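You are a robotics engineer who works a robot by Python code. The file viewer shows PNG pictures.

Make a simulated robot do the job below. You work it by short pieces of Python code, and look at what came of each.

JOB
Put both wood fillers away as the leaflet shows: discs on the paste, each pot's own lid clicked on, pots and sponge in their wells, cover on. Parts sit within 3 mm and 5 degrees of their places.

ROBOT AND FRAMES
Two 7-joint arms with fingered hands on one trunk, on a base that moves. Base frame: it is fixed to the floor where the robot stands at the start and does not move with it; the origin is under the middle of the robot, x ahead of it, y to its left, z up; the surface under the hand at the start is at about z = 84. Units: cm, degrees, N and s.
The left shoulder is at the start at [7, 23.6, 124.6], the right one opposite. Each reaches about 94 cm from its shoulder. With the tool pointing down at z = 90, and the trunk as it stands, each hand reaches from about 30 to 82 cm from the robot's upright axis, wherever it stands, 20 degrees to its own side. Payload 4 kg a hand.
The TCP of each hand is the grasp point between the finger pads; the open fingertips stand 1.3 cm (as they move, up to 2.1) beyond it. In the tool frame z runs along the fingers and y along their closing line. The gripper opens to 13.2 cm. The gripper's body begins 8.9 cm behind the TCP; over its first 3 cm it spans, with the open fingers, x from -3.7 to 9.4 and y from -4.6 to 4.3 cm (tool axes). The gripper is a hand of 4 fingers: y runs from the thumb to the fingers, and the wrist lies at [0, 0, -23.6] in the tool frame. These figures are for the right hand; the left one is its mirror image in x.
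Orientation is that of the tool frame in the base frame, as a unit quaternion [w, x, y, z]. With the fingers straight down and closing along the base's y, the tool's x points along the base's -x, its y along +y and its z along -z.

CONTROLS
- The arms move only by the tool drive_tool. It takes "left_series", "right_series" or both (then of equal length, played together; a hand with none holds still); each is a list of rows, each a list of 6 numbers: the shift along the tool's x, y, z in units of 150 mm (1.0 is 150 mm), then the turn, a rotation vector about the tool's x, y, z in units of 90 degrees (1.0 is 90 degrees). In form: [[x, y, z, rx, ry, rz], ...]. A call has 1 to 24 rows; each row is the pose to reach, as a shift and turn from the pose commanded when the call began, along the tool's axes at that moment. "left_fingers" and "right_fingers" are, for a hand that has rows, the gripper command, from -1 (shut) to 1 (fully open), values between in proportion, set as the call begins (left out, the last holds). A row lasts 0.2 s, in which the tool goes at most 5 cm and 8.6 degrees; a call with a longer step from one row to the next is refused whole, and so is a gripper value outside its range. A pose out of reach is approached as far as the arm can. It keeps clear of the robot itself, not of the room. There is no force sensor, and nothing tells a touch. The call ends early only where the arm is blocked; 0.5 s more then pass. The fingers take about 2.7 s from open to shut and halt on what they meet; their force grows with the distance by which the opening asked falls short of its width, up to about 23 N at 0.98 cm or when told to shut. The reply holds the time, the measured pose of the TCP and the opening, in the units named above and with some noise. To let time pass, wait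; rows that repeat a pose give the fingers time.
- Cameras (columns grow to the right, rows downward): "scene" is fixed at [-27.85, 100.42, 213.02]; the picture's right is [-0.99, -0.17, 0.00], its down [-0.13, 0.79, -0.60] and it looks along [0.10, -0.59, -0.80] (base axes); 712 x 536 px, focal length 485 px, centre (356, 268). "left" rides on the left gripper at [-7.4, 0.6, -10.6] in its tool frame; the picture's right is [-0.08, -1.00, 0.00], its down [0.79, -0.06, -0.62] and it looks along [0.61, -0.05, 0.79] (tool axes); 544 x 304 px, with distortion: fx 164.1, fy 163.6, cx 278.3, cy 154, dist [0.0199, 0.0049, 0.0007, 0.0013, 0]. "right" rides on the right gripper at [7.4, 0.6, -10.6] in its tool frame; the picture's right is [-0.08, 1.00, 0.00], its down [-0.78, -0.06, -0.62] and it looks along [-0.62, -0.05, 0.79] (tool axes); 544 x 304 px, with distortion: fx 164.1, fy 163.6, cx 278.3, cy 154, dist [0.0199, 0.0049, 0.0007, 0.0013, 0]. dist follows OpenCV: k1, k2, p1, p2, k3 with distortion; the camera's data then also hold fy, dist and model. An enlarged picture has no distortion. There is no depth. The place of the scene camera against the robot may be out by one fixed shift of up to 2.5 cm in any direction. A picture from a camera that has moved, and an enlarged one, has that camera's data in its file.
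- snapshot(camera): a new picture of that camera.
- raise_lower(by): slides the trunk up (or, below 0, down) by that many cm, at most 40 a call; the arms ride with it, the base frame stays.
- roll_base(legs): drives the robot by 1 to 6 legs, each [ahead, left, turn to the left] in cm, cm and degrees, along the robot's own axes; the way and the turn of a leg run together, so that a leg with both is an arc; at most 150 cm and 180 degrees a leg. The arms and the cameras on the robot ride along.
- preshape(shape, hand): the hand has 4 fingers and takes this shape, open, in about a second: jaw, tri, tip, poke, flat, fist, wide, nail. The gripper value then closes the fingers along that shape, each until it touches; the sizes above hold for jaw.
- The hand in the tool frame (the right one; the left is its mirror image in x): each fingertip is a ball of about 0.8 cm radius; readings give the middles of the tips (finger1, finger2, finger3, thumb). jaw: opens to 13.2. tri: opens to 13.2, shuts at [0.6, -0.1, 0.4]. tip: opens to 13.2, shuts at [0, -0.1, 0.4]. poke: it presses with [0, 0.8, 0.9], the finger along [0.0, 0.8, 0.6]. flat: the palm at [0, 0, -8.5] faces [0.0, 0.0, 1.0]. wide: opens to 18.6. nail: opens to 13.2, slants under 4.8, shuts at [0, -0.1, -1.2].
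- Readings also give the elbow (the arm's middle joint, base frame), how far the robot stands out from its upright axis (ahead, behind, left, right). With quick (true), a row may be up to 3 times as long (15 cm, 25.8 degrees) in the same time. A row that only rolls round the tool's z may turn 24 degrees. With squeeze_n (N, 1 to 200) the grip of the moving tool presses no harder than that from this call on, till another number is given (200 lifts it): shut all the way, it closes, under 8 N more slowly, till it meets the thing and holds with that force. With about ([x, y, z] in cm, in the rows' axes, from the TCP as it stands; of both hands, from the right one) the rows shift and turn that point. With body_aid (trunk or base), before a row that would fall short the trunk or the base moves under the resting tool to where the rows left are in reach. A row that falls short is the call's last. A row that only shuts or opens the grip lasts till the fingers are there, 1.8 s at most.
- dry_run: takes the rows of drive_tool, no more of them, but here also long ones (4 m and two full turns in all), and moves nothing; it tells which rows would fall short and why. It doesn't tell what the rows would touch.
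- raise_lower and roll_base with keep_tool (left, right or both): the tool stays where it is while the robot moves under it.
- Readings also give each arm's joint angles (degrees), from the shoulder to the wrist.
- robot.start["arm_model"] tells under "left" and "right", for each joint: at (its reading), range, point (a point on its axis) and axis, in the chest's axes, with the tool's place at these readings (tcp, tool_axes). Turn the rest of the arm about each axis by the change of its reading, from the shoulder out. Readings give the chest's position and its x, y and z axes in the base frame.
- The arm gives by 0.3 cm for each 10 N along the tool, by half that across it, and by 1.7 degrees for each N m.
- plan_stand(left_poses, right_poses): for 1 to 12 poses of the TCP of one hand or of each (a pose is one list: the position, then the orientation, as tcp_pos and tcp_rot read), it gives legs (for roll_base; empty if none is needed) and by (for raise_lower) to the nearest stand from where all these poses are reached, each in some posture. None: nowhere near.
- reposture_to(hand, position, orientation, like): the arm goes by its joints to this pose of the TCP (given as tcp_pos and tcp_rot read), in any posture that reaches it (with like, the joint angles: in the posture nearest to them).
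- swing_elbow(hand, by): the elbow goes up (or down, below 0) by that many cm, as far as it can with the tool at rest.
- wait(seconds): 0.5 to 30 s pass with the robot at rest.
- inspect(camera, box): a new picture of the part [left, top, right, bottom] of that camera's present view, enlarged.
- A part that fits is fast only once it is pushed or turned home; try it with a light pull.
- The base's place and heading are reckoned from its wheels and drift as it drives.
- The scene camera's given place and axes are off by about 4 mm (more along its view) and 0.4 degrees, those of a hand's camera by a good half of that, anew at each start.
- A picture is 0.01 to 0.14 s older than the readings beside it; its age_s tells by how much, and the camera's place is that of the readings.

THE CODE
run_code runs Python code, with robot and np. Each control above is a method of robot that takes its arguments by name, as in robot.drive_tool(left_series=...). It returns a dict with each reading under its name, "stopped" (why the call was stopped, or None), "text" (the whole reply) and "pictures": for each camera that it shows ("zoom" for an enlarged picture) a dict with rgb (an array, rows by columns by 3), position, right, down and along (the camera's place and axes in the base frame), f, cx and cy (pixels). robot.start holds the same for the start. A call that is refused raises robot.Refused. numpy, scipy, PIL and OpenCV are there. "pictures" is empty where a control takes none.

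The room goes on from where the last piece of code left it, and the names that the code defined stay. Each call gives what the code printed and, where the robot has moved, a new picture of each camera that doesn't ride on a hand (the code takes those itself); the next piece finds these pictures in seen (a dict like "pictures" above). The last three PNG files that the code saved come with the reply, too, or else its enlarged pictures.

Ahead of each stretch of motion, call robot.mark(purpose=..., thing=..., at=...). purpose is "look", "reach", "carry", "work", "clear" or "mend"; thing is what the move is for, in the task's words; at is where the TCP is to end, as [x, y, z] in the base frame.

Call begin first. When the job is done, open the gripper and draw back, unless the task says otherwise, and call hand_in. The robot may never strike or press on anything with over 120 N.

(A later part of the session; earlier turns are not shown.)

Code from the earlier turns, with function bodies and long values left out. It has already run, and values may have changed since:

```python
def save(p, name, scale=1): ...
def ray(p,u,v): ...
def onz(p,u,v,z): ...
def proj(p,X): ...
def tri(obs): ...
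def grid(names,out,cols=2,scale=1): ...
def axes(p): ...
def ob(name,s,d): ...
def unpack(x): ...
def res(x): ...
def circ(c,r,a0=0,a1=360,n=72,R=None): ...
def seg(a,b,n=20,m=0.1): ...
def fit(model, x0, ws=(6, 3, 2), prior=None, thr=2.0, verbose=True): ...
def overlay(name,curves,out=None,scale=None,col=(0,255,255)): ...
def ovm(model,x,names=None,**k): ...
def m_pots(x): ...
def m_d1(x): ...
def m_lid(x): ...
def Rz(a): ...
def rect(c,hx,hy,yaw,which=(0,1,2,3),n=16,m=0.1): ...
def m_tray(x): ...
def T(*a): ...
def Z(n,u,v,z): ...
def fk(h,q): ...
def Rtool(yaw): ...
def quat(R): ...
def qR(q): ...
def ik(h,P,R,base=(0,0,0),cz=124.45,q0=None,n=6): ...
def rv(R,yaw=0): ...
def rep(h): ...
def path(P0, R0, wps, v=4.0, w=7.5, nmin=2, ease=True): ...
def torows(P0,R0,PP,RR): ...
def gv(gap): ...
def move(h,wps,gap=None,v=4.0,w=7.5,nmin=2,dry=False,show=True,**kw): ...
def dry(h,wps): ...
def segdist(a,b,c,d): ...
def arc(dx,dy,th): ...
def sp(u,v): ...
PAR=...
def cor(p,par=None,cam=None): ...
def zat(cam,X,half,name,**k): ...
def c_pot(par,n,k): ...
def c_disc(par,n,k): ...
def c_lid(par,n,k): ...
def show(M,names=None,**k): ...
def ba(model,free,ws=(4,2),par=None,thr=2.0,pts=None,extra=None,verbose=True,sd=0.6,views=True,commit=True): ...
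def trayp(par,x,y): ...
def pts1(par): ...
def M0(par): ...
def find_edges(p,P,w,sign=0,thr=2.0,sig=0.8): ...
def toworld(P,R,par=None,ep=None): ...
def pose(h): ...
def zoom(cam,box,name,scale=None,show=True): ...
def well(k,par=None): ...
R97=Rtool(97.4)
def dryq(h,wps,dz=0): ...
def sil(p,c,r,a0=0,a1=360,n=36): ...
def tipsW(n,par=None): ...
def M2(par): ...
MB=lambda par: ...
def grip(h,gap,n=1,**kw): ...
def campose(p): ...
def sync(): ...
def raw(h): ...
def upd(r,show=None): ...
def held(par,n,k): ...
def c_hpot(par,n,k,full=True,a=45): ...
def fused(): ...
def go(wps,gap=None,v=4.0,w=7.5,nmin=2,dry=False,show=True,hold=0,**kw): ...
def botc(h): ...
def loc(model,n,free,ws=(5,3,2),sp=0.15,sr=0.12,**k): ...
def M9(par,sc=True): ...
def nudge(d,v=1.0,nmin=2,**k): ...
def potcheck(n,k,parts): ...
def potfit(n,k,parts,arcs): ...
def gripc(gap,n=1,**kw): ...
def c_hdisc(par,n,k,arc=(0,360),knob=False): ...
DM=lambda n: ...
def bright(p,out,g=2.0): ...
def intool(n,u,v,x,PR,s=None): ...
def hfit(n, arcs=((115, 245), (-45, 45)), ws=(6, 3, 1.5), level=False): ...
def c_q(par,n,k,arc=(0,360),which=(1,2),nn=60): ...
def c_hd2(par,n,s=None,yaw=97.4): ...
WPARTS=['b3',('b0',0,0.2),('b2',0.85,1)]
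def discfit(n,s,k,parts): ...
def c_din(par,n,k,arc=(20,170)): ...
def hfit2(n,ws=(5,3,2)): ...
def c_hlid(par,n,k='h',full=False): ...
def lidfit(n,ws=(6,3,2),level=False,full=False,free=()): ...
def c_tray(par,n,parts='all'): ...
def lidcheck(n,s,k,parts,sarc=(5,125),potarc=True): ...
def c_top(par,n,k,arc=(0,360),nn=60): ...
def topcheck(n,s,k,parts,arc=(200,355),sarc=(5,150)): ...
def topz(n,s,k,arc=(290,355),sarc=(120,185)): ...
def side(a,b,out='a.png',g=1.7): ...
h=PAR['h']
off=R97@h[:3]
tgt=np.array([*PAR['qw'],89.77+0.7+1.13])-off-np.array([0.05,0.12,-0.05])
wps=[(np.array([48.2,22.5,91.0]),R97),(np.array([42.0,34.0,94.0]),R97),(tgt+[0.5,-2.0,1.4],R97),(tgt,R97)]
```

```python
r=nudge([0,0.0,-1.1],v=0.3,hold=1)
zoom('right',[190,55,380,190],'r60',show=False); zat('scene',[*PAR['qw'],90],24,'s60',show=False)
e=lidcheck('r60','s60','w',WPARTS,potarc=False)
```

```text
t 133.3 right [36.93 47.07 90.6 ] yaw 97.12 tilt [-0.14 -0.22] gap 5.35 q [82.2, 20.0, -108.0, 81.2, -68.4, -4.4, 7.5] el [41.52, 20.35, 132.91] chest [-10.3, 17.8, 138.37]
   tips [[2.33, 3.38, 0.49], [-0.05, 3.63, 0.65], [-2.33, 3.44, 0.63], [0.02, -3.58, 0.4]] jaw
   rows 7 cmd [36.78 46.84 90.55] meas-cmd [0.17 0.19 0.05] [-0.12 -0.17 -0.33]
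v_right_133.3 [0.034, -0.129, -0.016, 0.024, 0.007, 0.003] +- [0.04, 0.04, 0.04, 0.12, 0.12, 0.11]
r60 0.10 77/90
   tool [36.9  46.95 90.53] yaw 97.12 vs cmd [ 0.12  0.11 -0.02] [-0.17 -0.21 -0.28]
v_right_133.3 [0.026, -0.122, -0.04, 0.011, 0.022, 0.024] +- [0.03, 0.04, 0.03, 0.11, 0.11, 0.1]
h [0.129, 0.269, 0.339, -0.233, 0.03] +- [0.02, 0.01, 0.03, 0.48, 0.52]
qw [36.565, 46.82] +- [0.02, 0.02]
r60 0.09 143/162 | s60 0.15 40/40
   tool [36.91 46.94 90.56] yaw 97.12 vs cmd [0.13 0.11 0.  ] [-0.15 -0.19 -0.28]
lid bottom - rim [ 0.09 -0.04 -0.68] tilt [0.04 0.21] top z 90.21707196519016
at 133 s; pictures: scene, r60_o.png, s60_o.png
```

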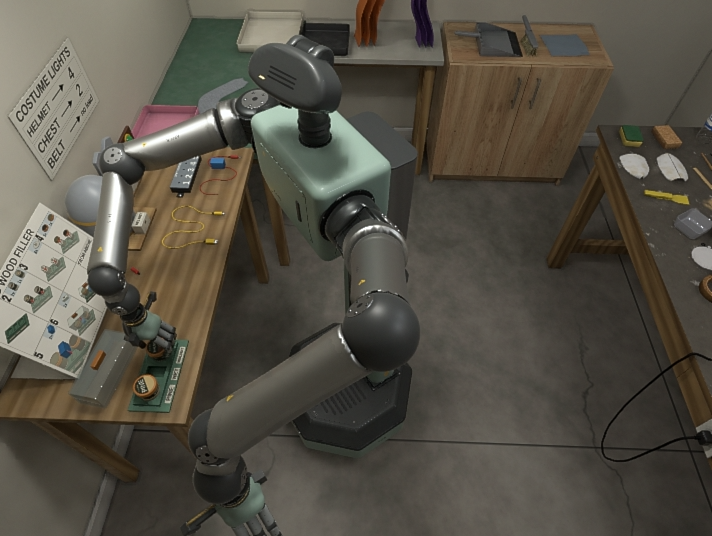

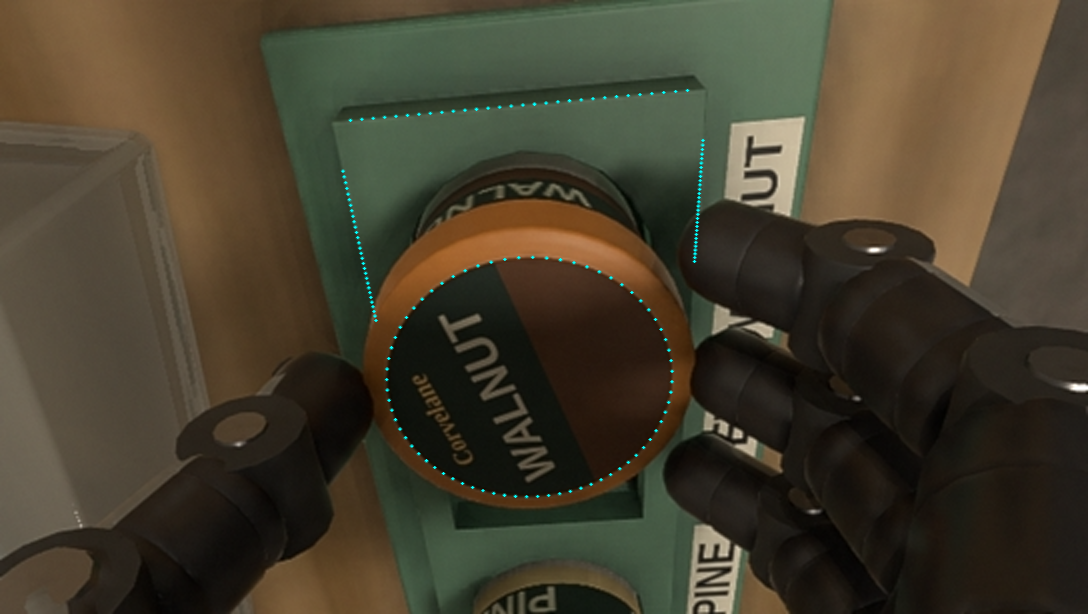

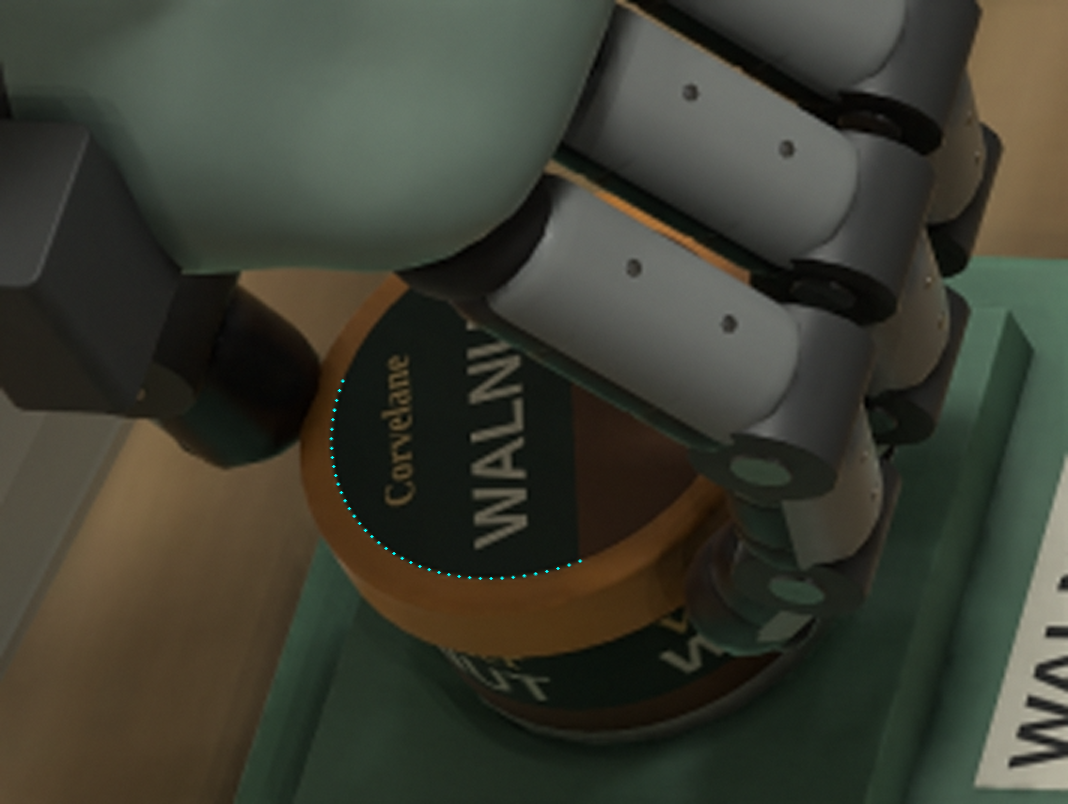

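```python
robot.mark(purpose="work",thing="walnut lid",at=[36.75,46.85,90.9])
r=gripc(6.6,squeeze_n=200)
r=nudge([-0.05,0,1.9],v=1.2)
r=gripc(0)
zoom('right',[190,55,380,190],'r61',show=False); zat('scene',[*PAR['qw'],90],24,'s61',show=False)
PAR['tw']=np.array([*PAR['qw'],90.2,0,0])
topcheck('r61','s61','w',WPARTS)
```

```text
t 134.5 right [36.94 47.08 90.57] yaw 97.14 tilt [-0.13 -0.23] gap 6.53 q [82.2, 20.0, -108.1, 81.2, -68.3, -4.5, 7.5] el [41.52, 20.35, 132.91] chest [-10.28, 17.82, 138.37]
   tips [[2.27, 4.02, 0.48], [0.0, 4.26, 0.62], [-2.25, 4.0, 0.59], [0.03, -4.26, 0.41]] jaw
t 135.3 right [36.69 47.04 92.36] yaw 97.18 tilt [-0.02 -0.15] gap 6.54 q [83.7, 20.7, -106.9, 83.4, -70.2, -4.0, 8.8] el [41.64, 20.09, 133.79] chest [-10.29, 17.8, 138.37]
   tips [[2.25, 4.14, 0.45], [-0.03, 4.17, 0.63], [-2.25, 4.0, 0.59], [0.03, -4.26, 0.41]] jaw
   rows 2 cmd [36.73 46.84 92.45] meas-cmd [ 0.01  0.16 -0.04] [-0.01 -0.15 -0.24]
t 138.2 right [36.71 47.07 92.33] yaw 97.17 tilt [-0.06 -0.11] gap 0.0 q [83.7, 20.7, -106.9, 83.3, -70.2, -3.9, 8.8] el [41.64, 20.09, 133.79] chest [-10.27, 17.82, 138.37]
   tips [[2.35, 0.1, 0.29], [0.02, 0.7, 0.62], [-2.29, -0.2, 0.19], [-0.04, -0.57, 0.2]] jaw
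v_right_138.2 [-0.049, -0.032, -0.138, 0.016, -0.007, -0.006] +- [0.04, 0.04, 0.05, 0.12, 0.11, 0.11]
r61 0.15 84/90
   tool [36.76 46.96 92.42] yaw 97.17 vs cmd [ 0.03  0.12 -0.03] [-0.07 -0.12 -0.23]
v_right_138.2 [-0.053, -0.028, -0.141, 0.02, -0.001, 0.004] +- [0.04, 0.04, 0.04, 0.12, 0.11, 0.11]
tw [36.653, 46.798, 90.227, 0.396, -0.017] +- [0.01, 0.02, 0.03, 1.1, 0.48]
r61 0.10 111/130 | s61 0.12 35/40
   tool [36.77 46.96 92.42] yaw 97.17 vs cmd [ 0.03  0.12 -0.03] [-0.08 -0.11 -0.23]
at 138 s; pictures: scene, r61_o.png, s61_o.png
```

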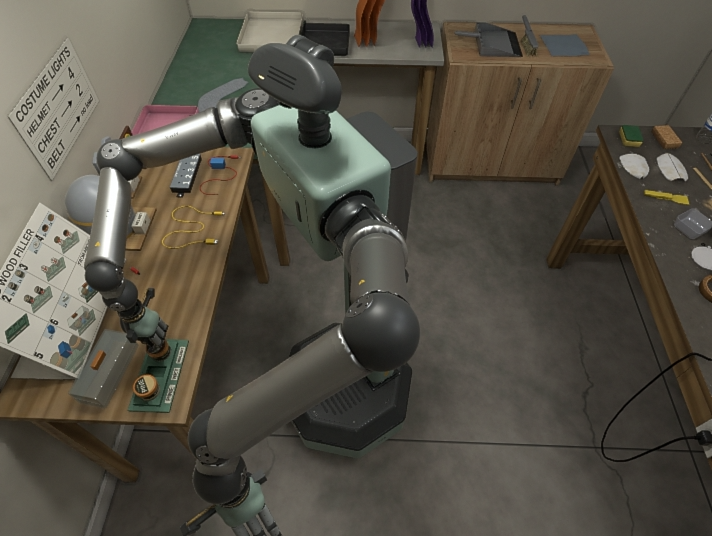

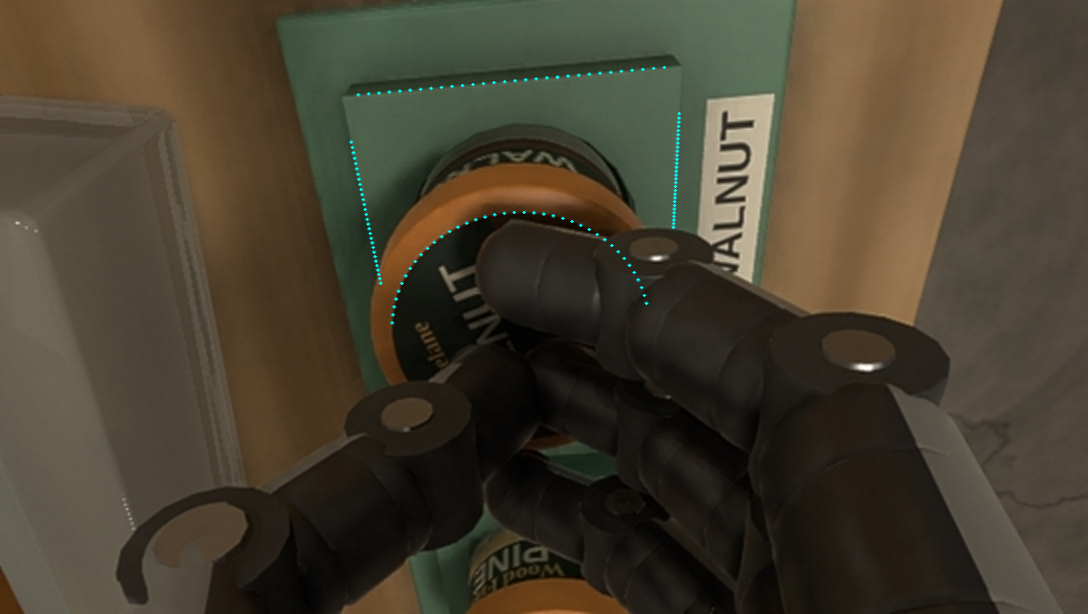

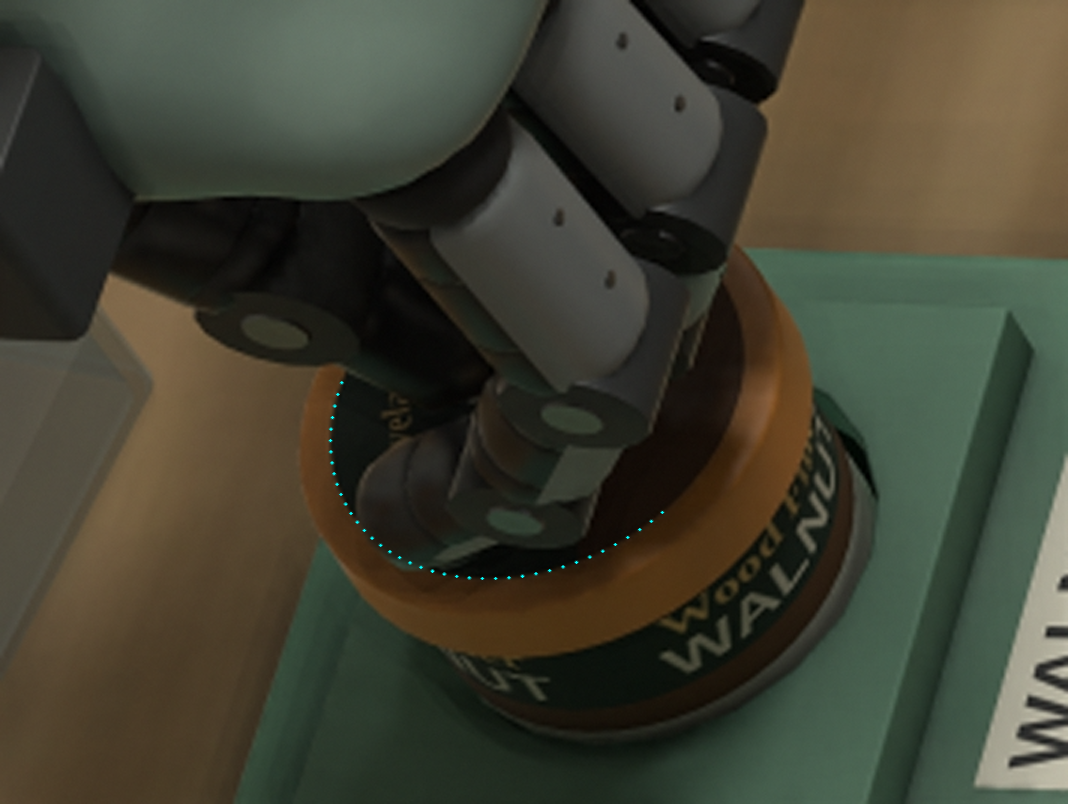

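```python
r=nudge([0,0,-1.75],v=0.4,hold=1)
zoom('right',[190,55,380,190],'r62',show=False); zat('scene',[*PAR['qw'],90],24,'s62',show=False)
topcheck('r62','s62','w',WPARTS)
side('s61','s62')
```

```text
t 139.7 right [36.62 47.   91.54] yaw 97.20 tilt [0.01 0.09] gap 0.0 q [82.7, 20.1, -107.3, 81.5, -69.2, -3.9, 7.5] el [41.29, 20.26, 133.31] chest [-10.59, 17.62, 138.25]
   tips [[2.31, -0.53, -0.01], [-0.02, 0.98, 0.61], [-2.28, -0.82, -0.05], [0.06, -0.13, 0.0]] jaw
   rows 7 cmd [36.73 46.84 90.7 ] meas-cmd [-0.01  0.15  0.84] [ 0.06  0.06 -0.22]
v_right_139.7 [-0.071, -0.005, 0.008, 0.002, -0.015, -0.001] +- [0.04, 0.04, 0.04, 0.12, 0.11, 0.11]
r62 0.11 86/90
   tool [36.69 47.   91.53] yaw 97.19 vs cmd [-0.04  0.17  0.83] [ 0.01  0.07 -0.21]
v_right_139.7 [-0.071, -0.005, 0.009, 0.003, -0.014, -0.0] +- [0.04, 0.04, 0.04, 0.12, 0.11, 0.11]
tw [36.615, 46.816, 90.16, 1.544, 1.461] +- [0.02, 0.02, 0.03, 1.53, 0.94]
r62 0.11 108/130 | s62 0.26 14/40
   tool [36.69 47.01 91.53] yaw 97.19 vs cmd [-0.04  0.17  0.83] [ 0.01  0.07 -0.21]
at 140 s; pictures: scene, r62_o.png, s62_o.png, a.png
```

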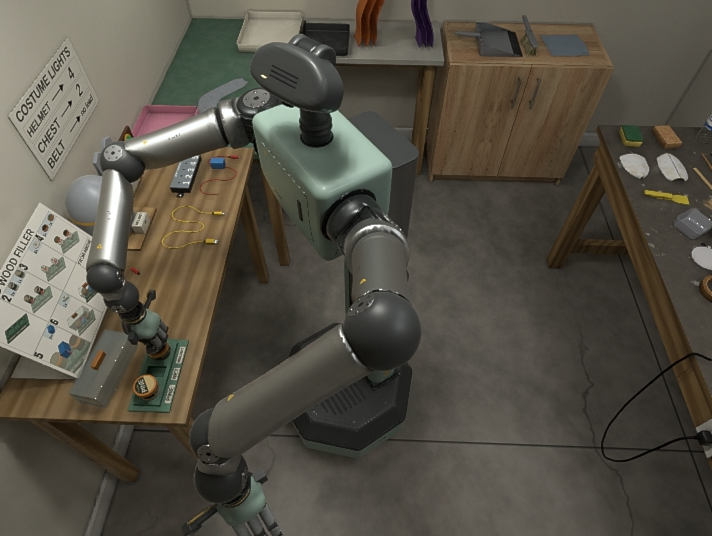

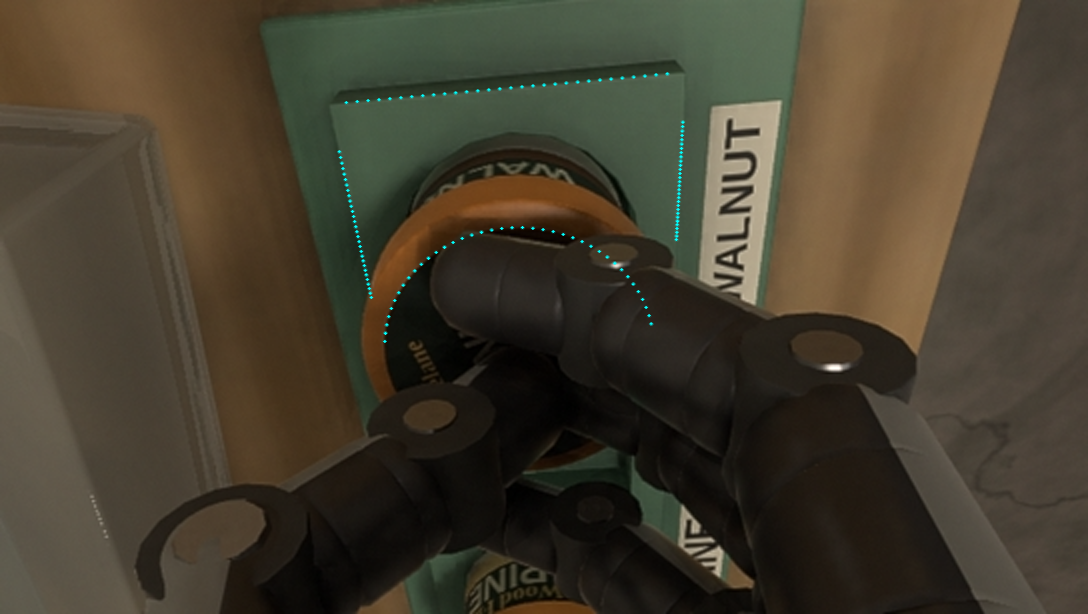

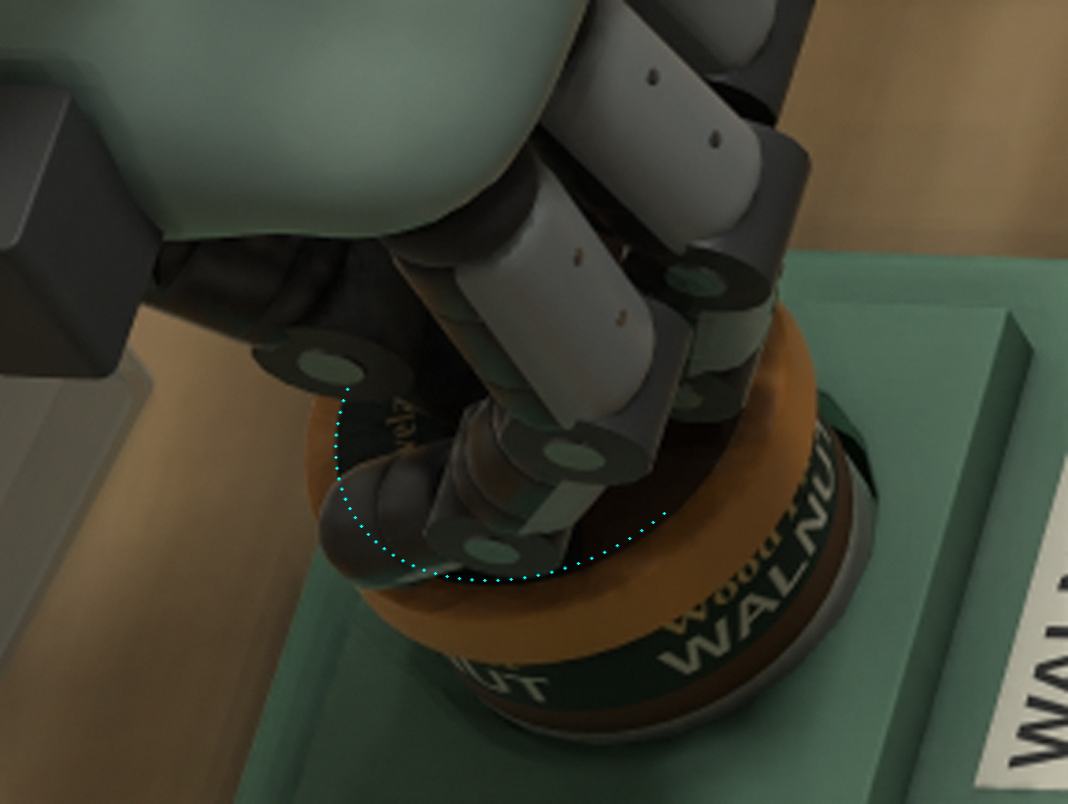

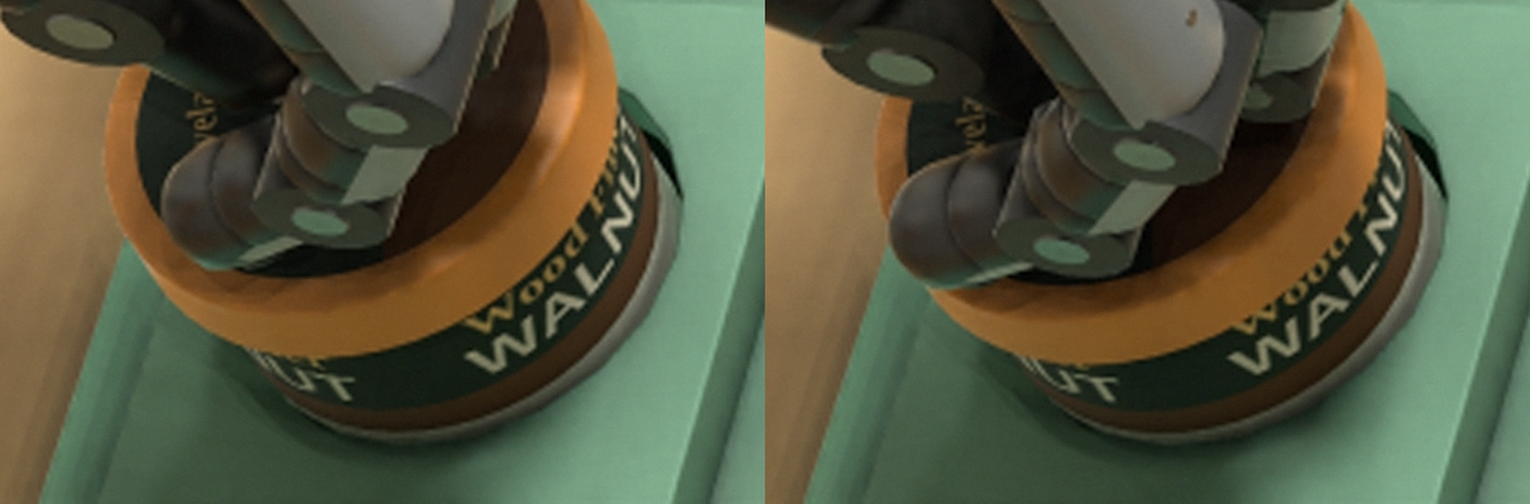

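```python
def botfit(s,k,arc=(60,200)):
    PAR['b'+k]=np.array([*PAR['t'+k][:2],PAR['t'+k][2]-1.13])
    Mx=lambda par:[(s,circ(par['b'+k],par['lid2'][0],*arc,50),0)]
    ba(Mx,['b'+k],ws=(5,3,2),views=False,extra=lambda par:(par['b'+k][:2]-np.array([36.63,46.80]))/0.01); show(Mx(PAR))
PAR['tw']=np.array([36.63,46.8,90.2,0,0])
botfit('s61','w',(70,170)); botfit('s62','w',(70,170))
```

```text
bw [36.629, 46.798, 89.109] +- [0.01, 0.01, 0.02]
s61 0.31 50/50
bw [36.628, 46.798, 88.92] +- [0.01, 0.01, 0.02]
s62 0.39 46/50
at 140 s; pictures: s61_o.png, s62_o.png
```

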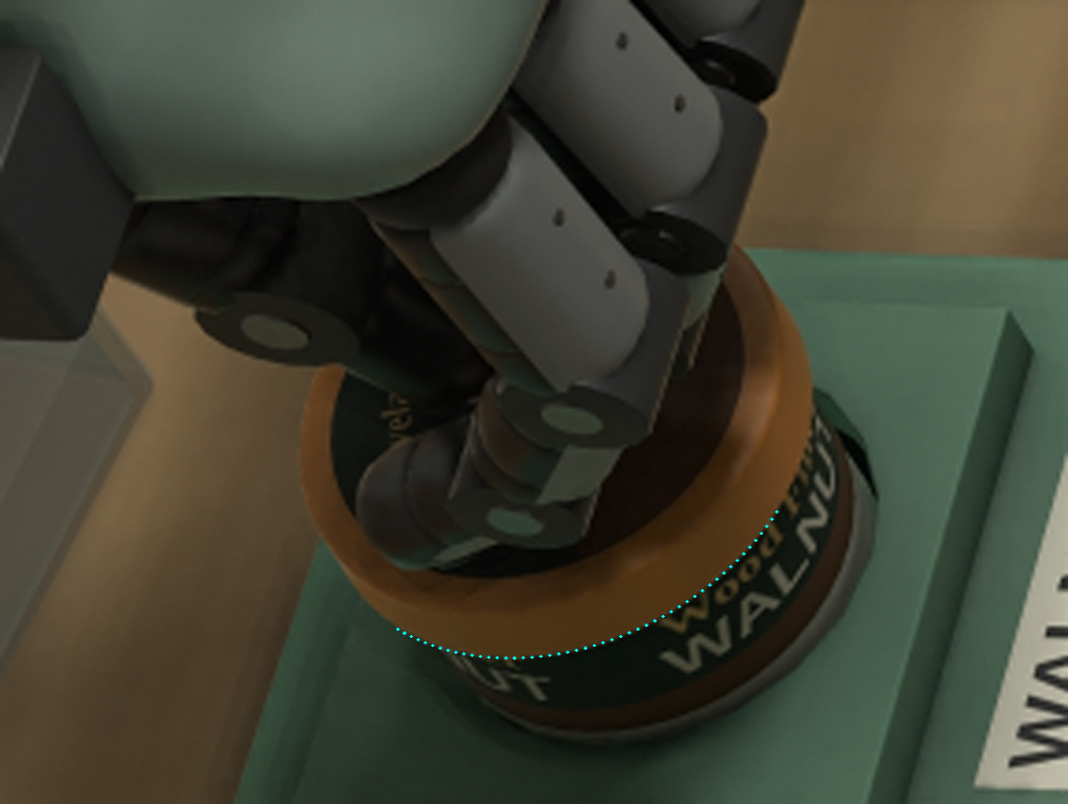

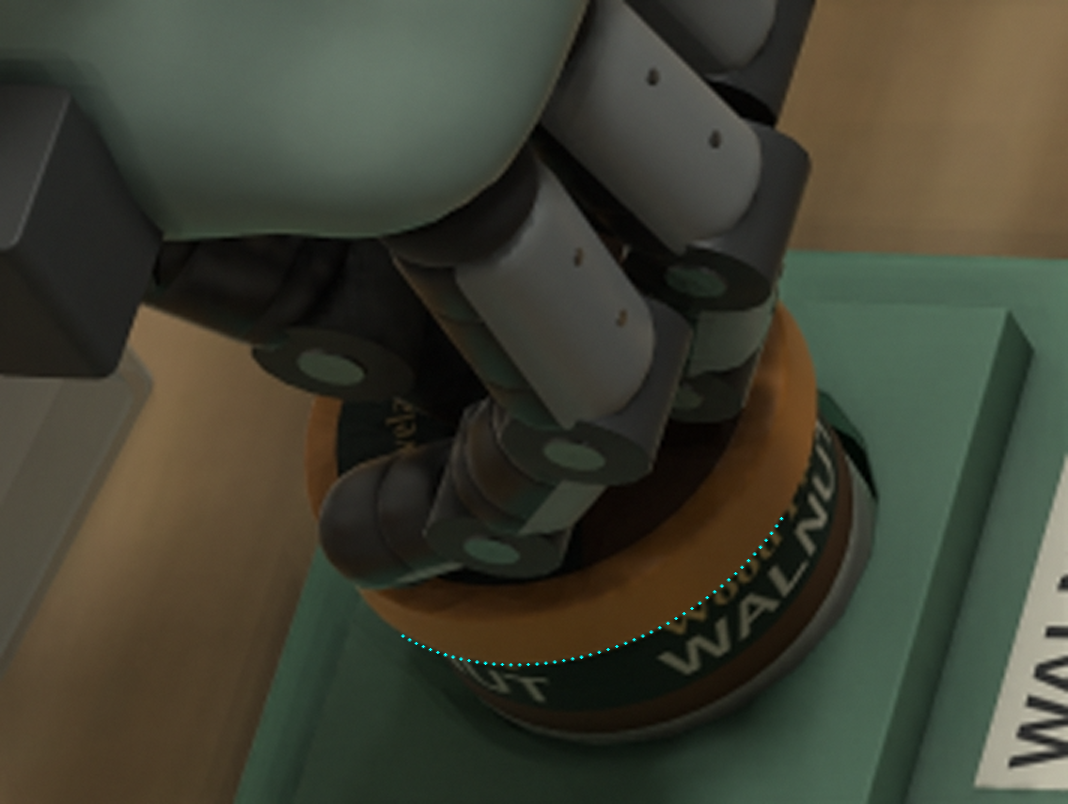

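```python
r=nudge([0,0,1.6],v=1.0)
r=gripc(6.8)
zoom('right',[190,55,380,190],'r63',show=False); zat('scene',[*PAR['qw'],90],24,'s63',show=False)
PAR['tw']=np.array([36.6,46.8,90.1,0,0])
topcheck('r63','s63','w',WPARTS,arc=(0,360),sarc=(5,130))
```

```text
t 140.6 right [36.69 46.96 92.29] yaw 97.17 tilt [-0.01 -0.18] gap 0.0 q [83.5, 20.8, -106.7, 83.3, -70.4, -4.1, 8.7] el [41.53, 20.09, 133.71] chest [-10.28, 17.84, 138.21]
   tips [[2.31, -0.53, -0.01], [0.0, 1.08, 0.73], [-2.22, -0.69, -0.04], [-0.06, 0.05, -0.08]] jaw
   rows 2 cmd [36.73 46.84 92.3 ] meas-cmd [0.   0.09 0.07] [ 0.02 -0.2  -0.3 ]
t 142.3 right [36.67 46.95 92.28] yaw 97.17 tilt [-0.02 -0.18] gap 6.72 q [83.5, 20.7, -106.7, 83.2, -70.4, -4.1, 8.6] el [41.53, 20.09, 133.71] chest [-10.24, 17.86, 138.22]
   tips [[2.21, 4.19, 0.57], [0.02, 4.21, 0.56], [-2.33, 4.24, 0.58], [0.03, -4.25, 0.38]] jaw
v_right_142.3 [-0.123, 0.032, -0.03, -0.001, -0.032, 0.003] +- [0.04, 0.04, 0.05, 0.12, 0.11, 0.11]
r63 0.13 80/90
   tool [36.8  46.96 92.32] yaw 97.15 vs cmd [0.07 0.12 0.02] [-0.02 -0.2  -0.25]
v_right_142.3 [-0.128, 0.037, -0.043, -0.004, -0.023, 0.015] +- [0.04, 0.04, 0.04, 0.11, 0.11, 0.11]
tw [36.628, 46.798, 90.097, -0.063, 0.102] +- [0.01, 0.01, 0.03, 0.83, 0.53]
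r63 0.08 119/130 | s63 0.10 40/40
   tool [36.8  46.95 92.33] yaw 97.15 vs cmd [0.07 0.12 0.03] [-0.01 -0.19 -0.25]
at 142 s; pictures: scene, r63_o.png, s63_o.png
```

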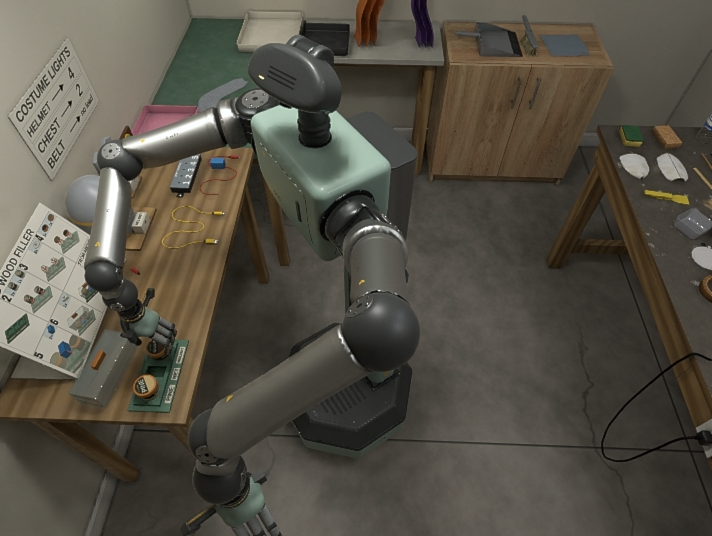

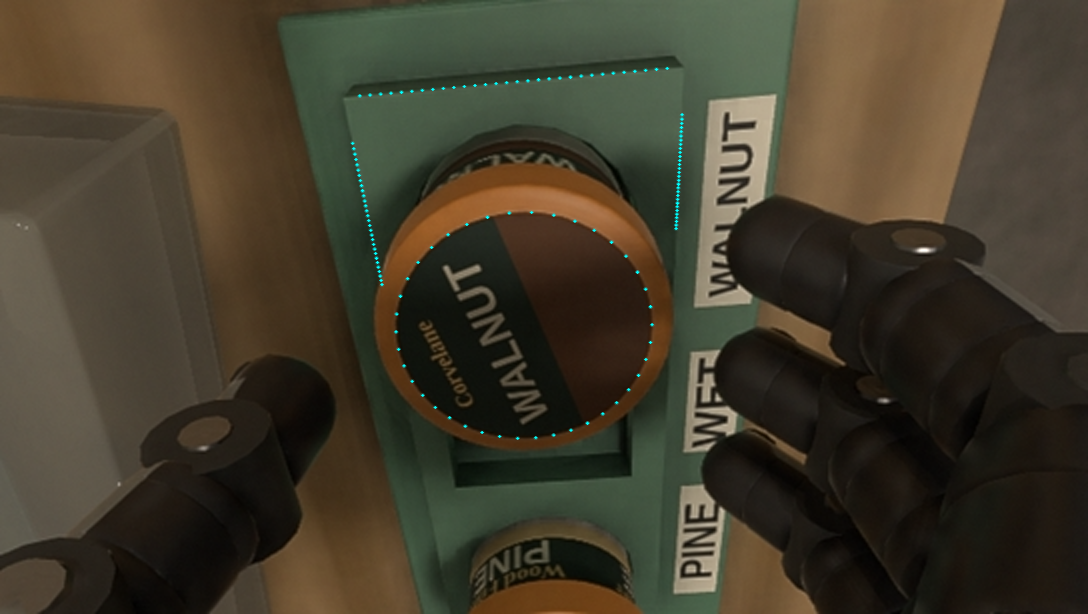

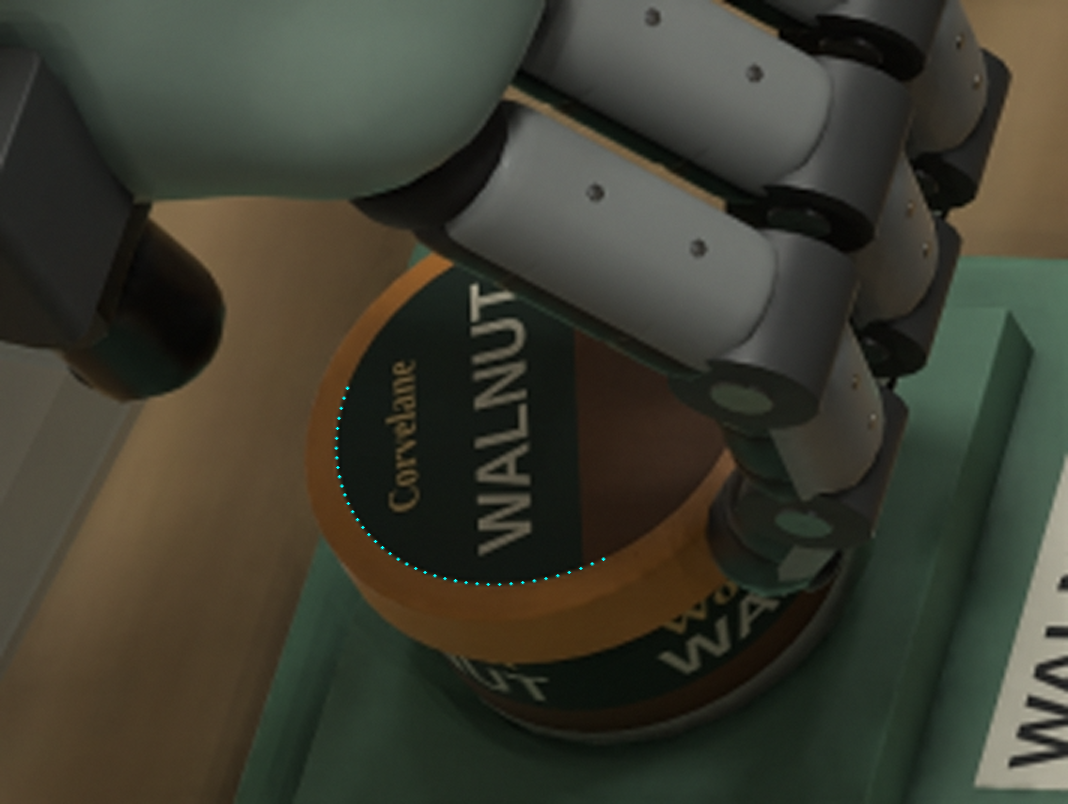

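```python
robot.mark(purpose="work",thing="walnut lid",at=[36.75,46.85,90.6])
r=nudge([0.02,0,-2.2],v=1.0)
r=gripc(5.35,n=5,squeeze_n=5)
zat('scene',[*PAR['qw'],90],24,'s64',show=False)
r=nudge([0,0,0.55],v=0.3,hold=1)
zoom('right',[190,55,380,190],'r65',show=False); zat('scene',[*PAR['qw'],90],24,'s65',show=False)
topcheck('r65','s65','w',WPARTS,arc=(0,360),sarc=(5,120))
side('s64','s65')
```

```text
t 143.4 right [36.74 46.88 90.13] yaw 97.16 tilt [-0.15 -0.08] gap 6.73 q [81.5, 19.9, -107.6, 80.9, -68.5, -5.0, 7.2] el [40.97, 20.27, 132.48] chest [-10.25, 17.87, 138.22]
   tips [[2.21, 4.19, 0.57], [0.02, 4.21, 0.56], [-2.33, 4.24, 0.58], [0.03, -4.25, 0.38]] jaw
   rows 4 cmd [36.75 46.84 90.1 ] meas-cmd [0.07 0.04 0.08] [-0.09 -0.11 -0.25]
t 145.4 right [36.72 46.88 90.15] yaw 97.16 tilt [-0.11 -0.07] gap 5.34 q [81.5, 20.0, -107.6, 80.9, -68.5, -5.0, 7.2] el [40.97, 20.27, 132.48] chest [-10.25, 17.86, 138.22]
   tips [[2.33, 3.46, 0.49], [-0.04, 3.71, 0.52], [-2.28, 3.44, 0.56], [0.01, -3.61, 0.45]] jaw
t 146.1 right [36.68 46.96 90.43] yaw 97.21 tilt [-0.1  -0.13] gap 5.38 q [81.9, 20.2, -107.3, 81.5, -68.9, -5.0, 7.5] el [41.04, 20.17, 132.62] chest [-10.24, 17.87, 138.22]
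   tips [[2.33, 3.46, 0.49], [0.04, 3.63, 0.46], [-2.28, 3.44, 0.56], [0.0, -3.72, 0.31]] jaw
   rows 3 cmd [36.75 46.84 90.65] meas-cmd [ 0.04  0.14 -0.15] [-0.03 -0.17 -0.27]
v_right_146.1 [-0.121, 0.053, -0.148, -0.0, -0.026, 0.003] +- [0.04, 0.04, 0.04, 0.12, 0.12, 0.11]
r65 0.13 75/90
   tool [36.81 46.92 90.58] yaw 97.19 vs cmd [ 0.05  0.08 -0.08] [-0.09 -0.15 -0.21]
v_right_146.1 [-0.128, 0.056, -0.164, -0.012, -0.014, 0.019] +- [0.03, 0.04, 0.04, 0.11, 0.11, 0.1]
tw [36.629, 46.767, 90.451, 0.089, 0.561] +- [0.01, 0.01, 0.02, 0.69, 0.55]
r65 0.11 112/130 | s65 0.15 40/40
   tool [36.81 46.91 90.59] yaw 97.18 vs cmd [ 0.06  0.08 -0.06] [-0.08 -0.13 -0.22]
at 146 s; pictures: scene, r65_o.png, s65_o.png, a.png
```

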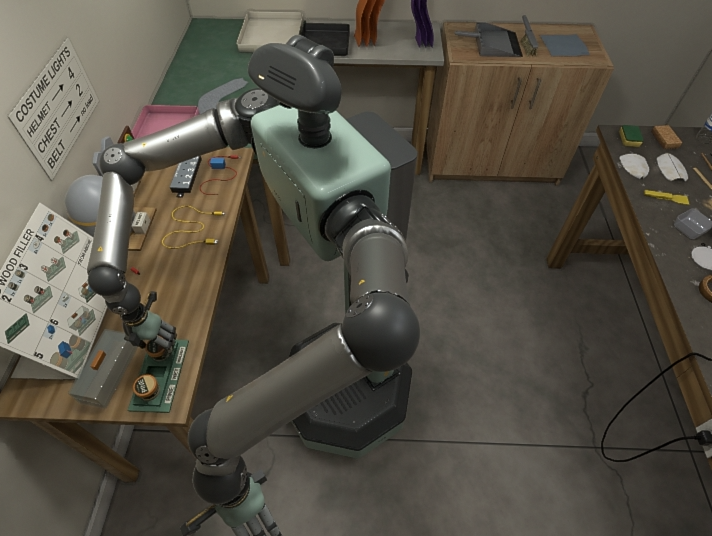

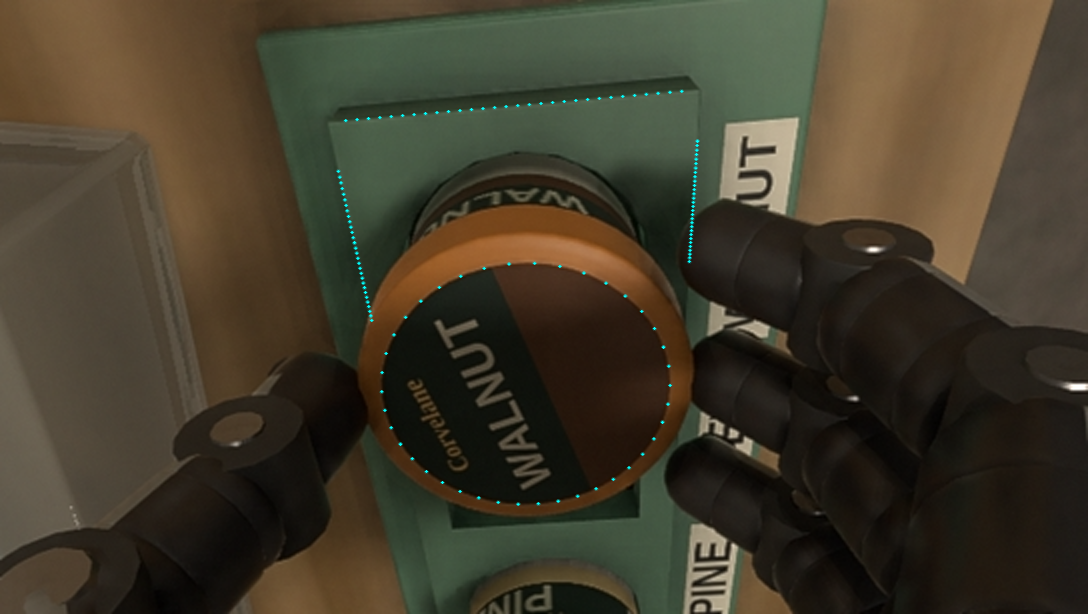

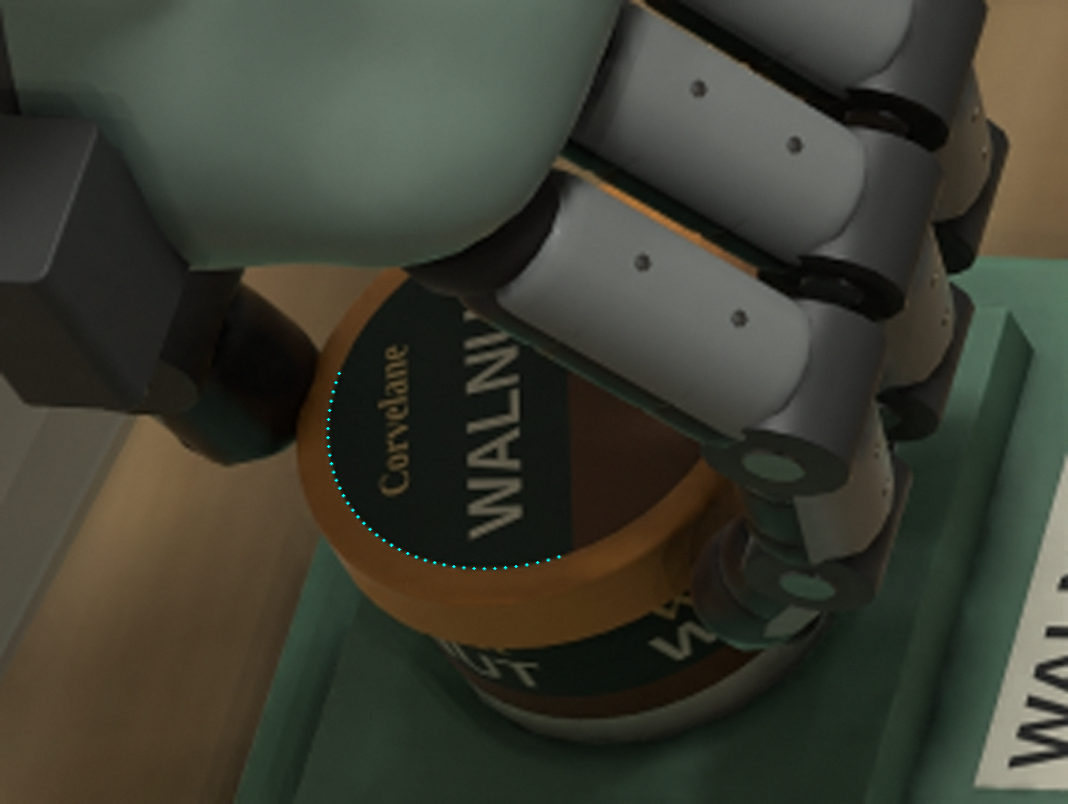

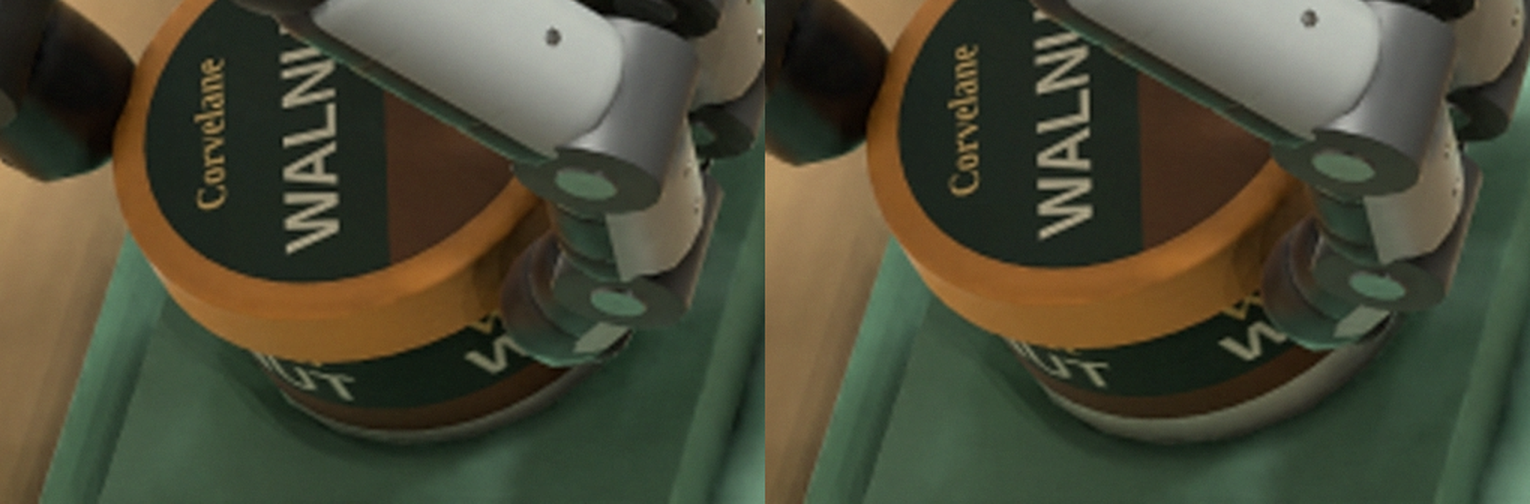

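```python
r=nudge([-0.02,-0.02,-0.6],v=0.3,hold=1)
robot.mark(purpose="clear",thing="walnut lid",at=[36.7,46.8,93.5])
r=gripc(6.8,squeeze_n=8)
zoom('right',[190,55,380,190],'r66',show=False); zat('scene',[*PAR['qw'],90],24,'s66',show=False)
topcheck('r66','s66','w',WPARTS,arc=(0,360),sarc=(5,120))
print(well('w'),well('p'),well('s'))
zat('scene',[47.4,-32.7,86],24,'s_sp2')
```

```text
t 147.0 right [36.68 46.89 90.15] yaw 97.19 tilt [ 0.01 -0.21] gap 5.38 q [81.3, 19.9, -107.5, 80.9, -68.4, -5.2, 7.2] el [40.96, 20.39, 132.38] chest [-10.27, 17.84, 138.23]
   tips [[2.33, 3.46, 0.49], [0.04, 3.63, 0.46], [-2.28, 3.44, 0.56], [0.0, -3.72, 0.31]] jaw
   rows 4 cmd [36.73 46.82 90.05] meas-cmd [0.02 0.14 0.12] [ 0.04 -0.22 -0.23]
t 148.4 right [36.8  47.01 89.92] yaw 97.09 tilt [-0.09 -0.22] gap 6.79 q [81.2, 19.8, -107.6, 80.6, -68.4, -5.2, 7.0] el [41.43, 20.58, 132.33] chest [-10.24, 17.86, 138.22]
   tips [[2.33, 4.19, 0.55], [0.03, 4.14, 0.63], [-2.25, 4.12, 0.5], [0.01, -4.36, 0.42]] jaw
v_right_148.4 [0.014, -0.01, -0.063, 0.007, 0.01, -0.012] +- [0.04, 0.04, 0.04, 0.12, 0.12, 0.11]
r66 0.12 75/90
   tool [36.78 46.96 89.96] yaw 97.10 vs cmd [ 0.05  0.15 -0.09] [-0.1  -0.22 -0.3 ]
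v_right_148.4 [0.016, -0.012, -0.051, 0.018, 0.008, -0.016] +- [0.03, 0.03, 0.04, 0.12, 0.11, 0.11]
tw [36.579, 46.829, 90.208, 3.876, 2.541] +- [0.02, 0.02, 0.05, 0.97, 1.32]
r66 0.16 105/130 | s66 0.47 21/40
   tool [36.78 46.97 89.95] yaw 97.11 vs cmd [ 0.05  0.15 -0.11] [-0.11 -0.22 -0.29]
[36.57 46.69 85.89] [35.08 58.21 85.89] [35.83 52.45 85.89]
at 148 s; pictures: scene, r66_o.png, s66_o.png, s_sp2.png
```

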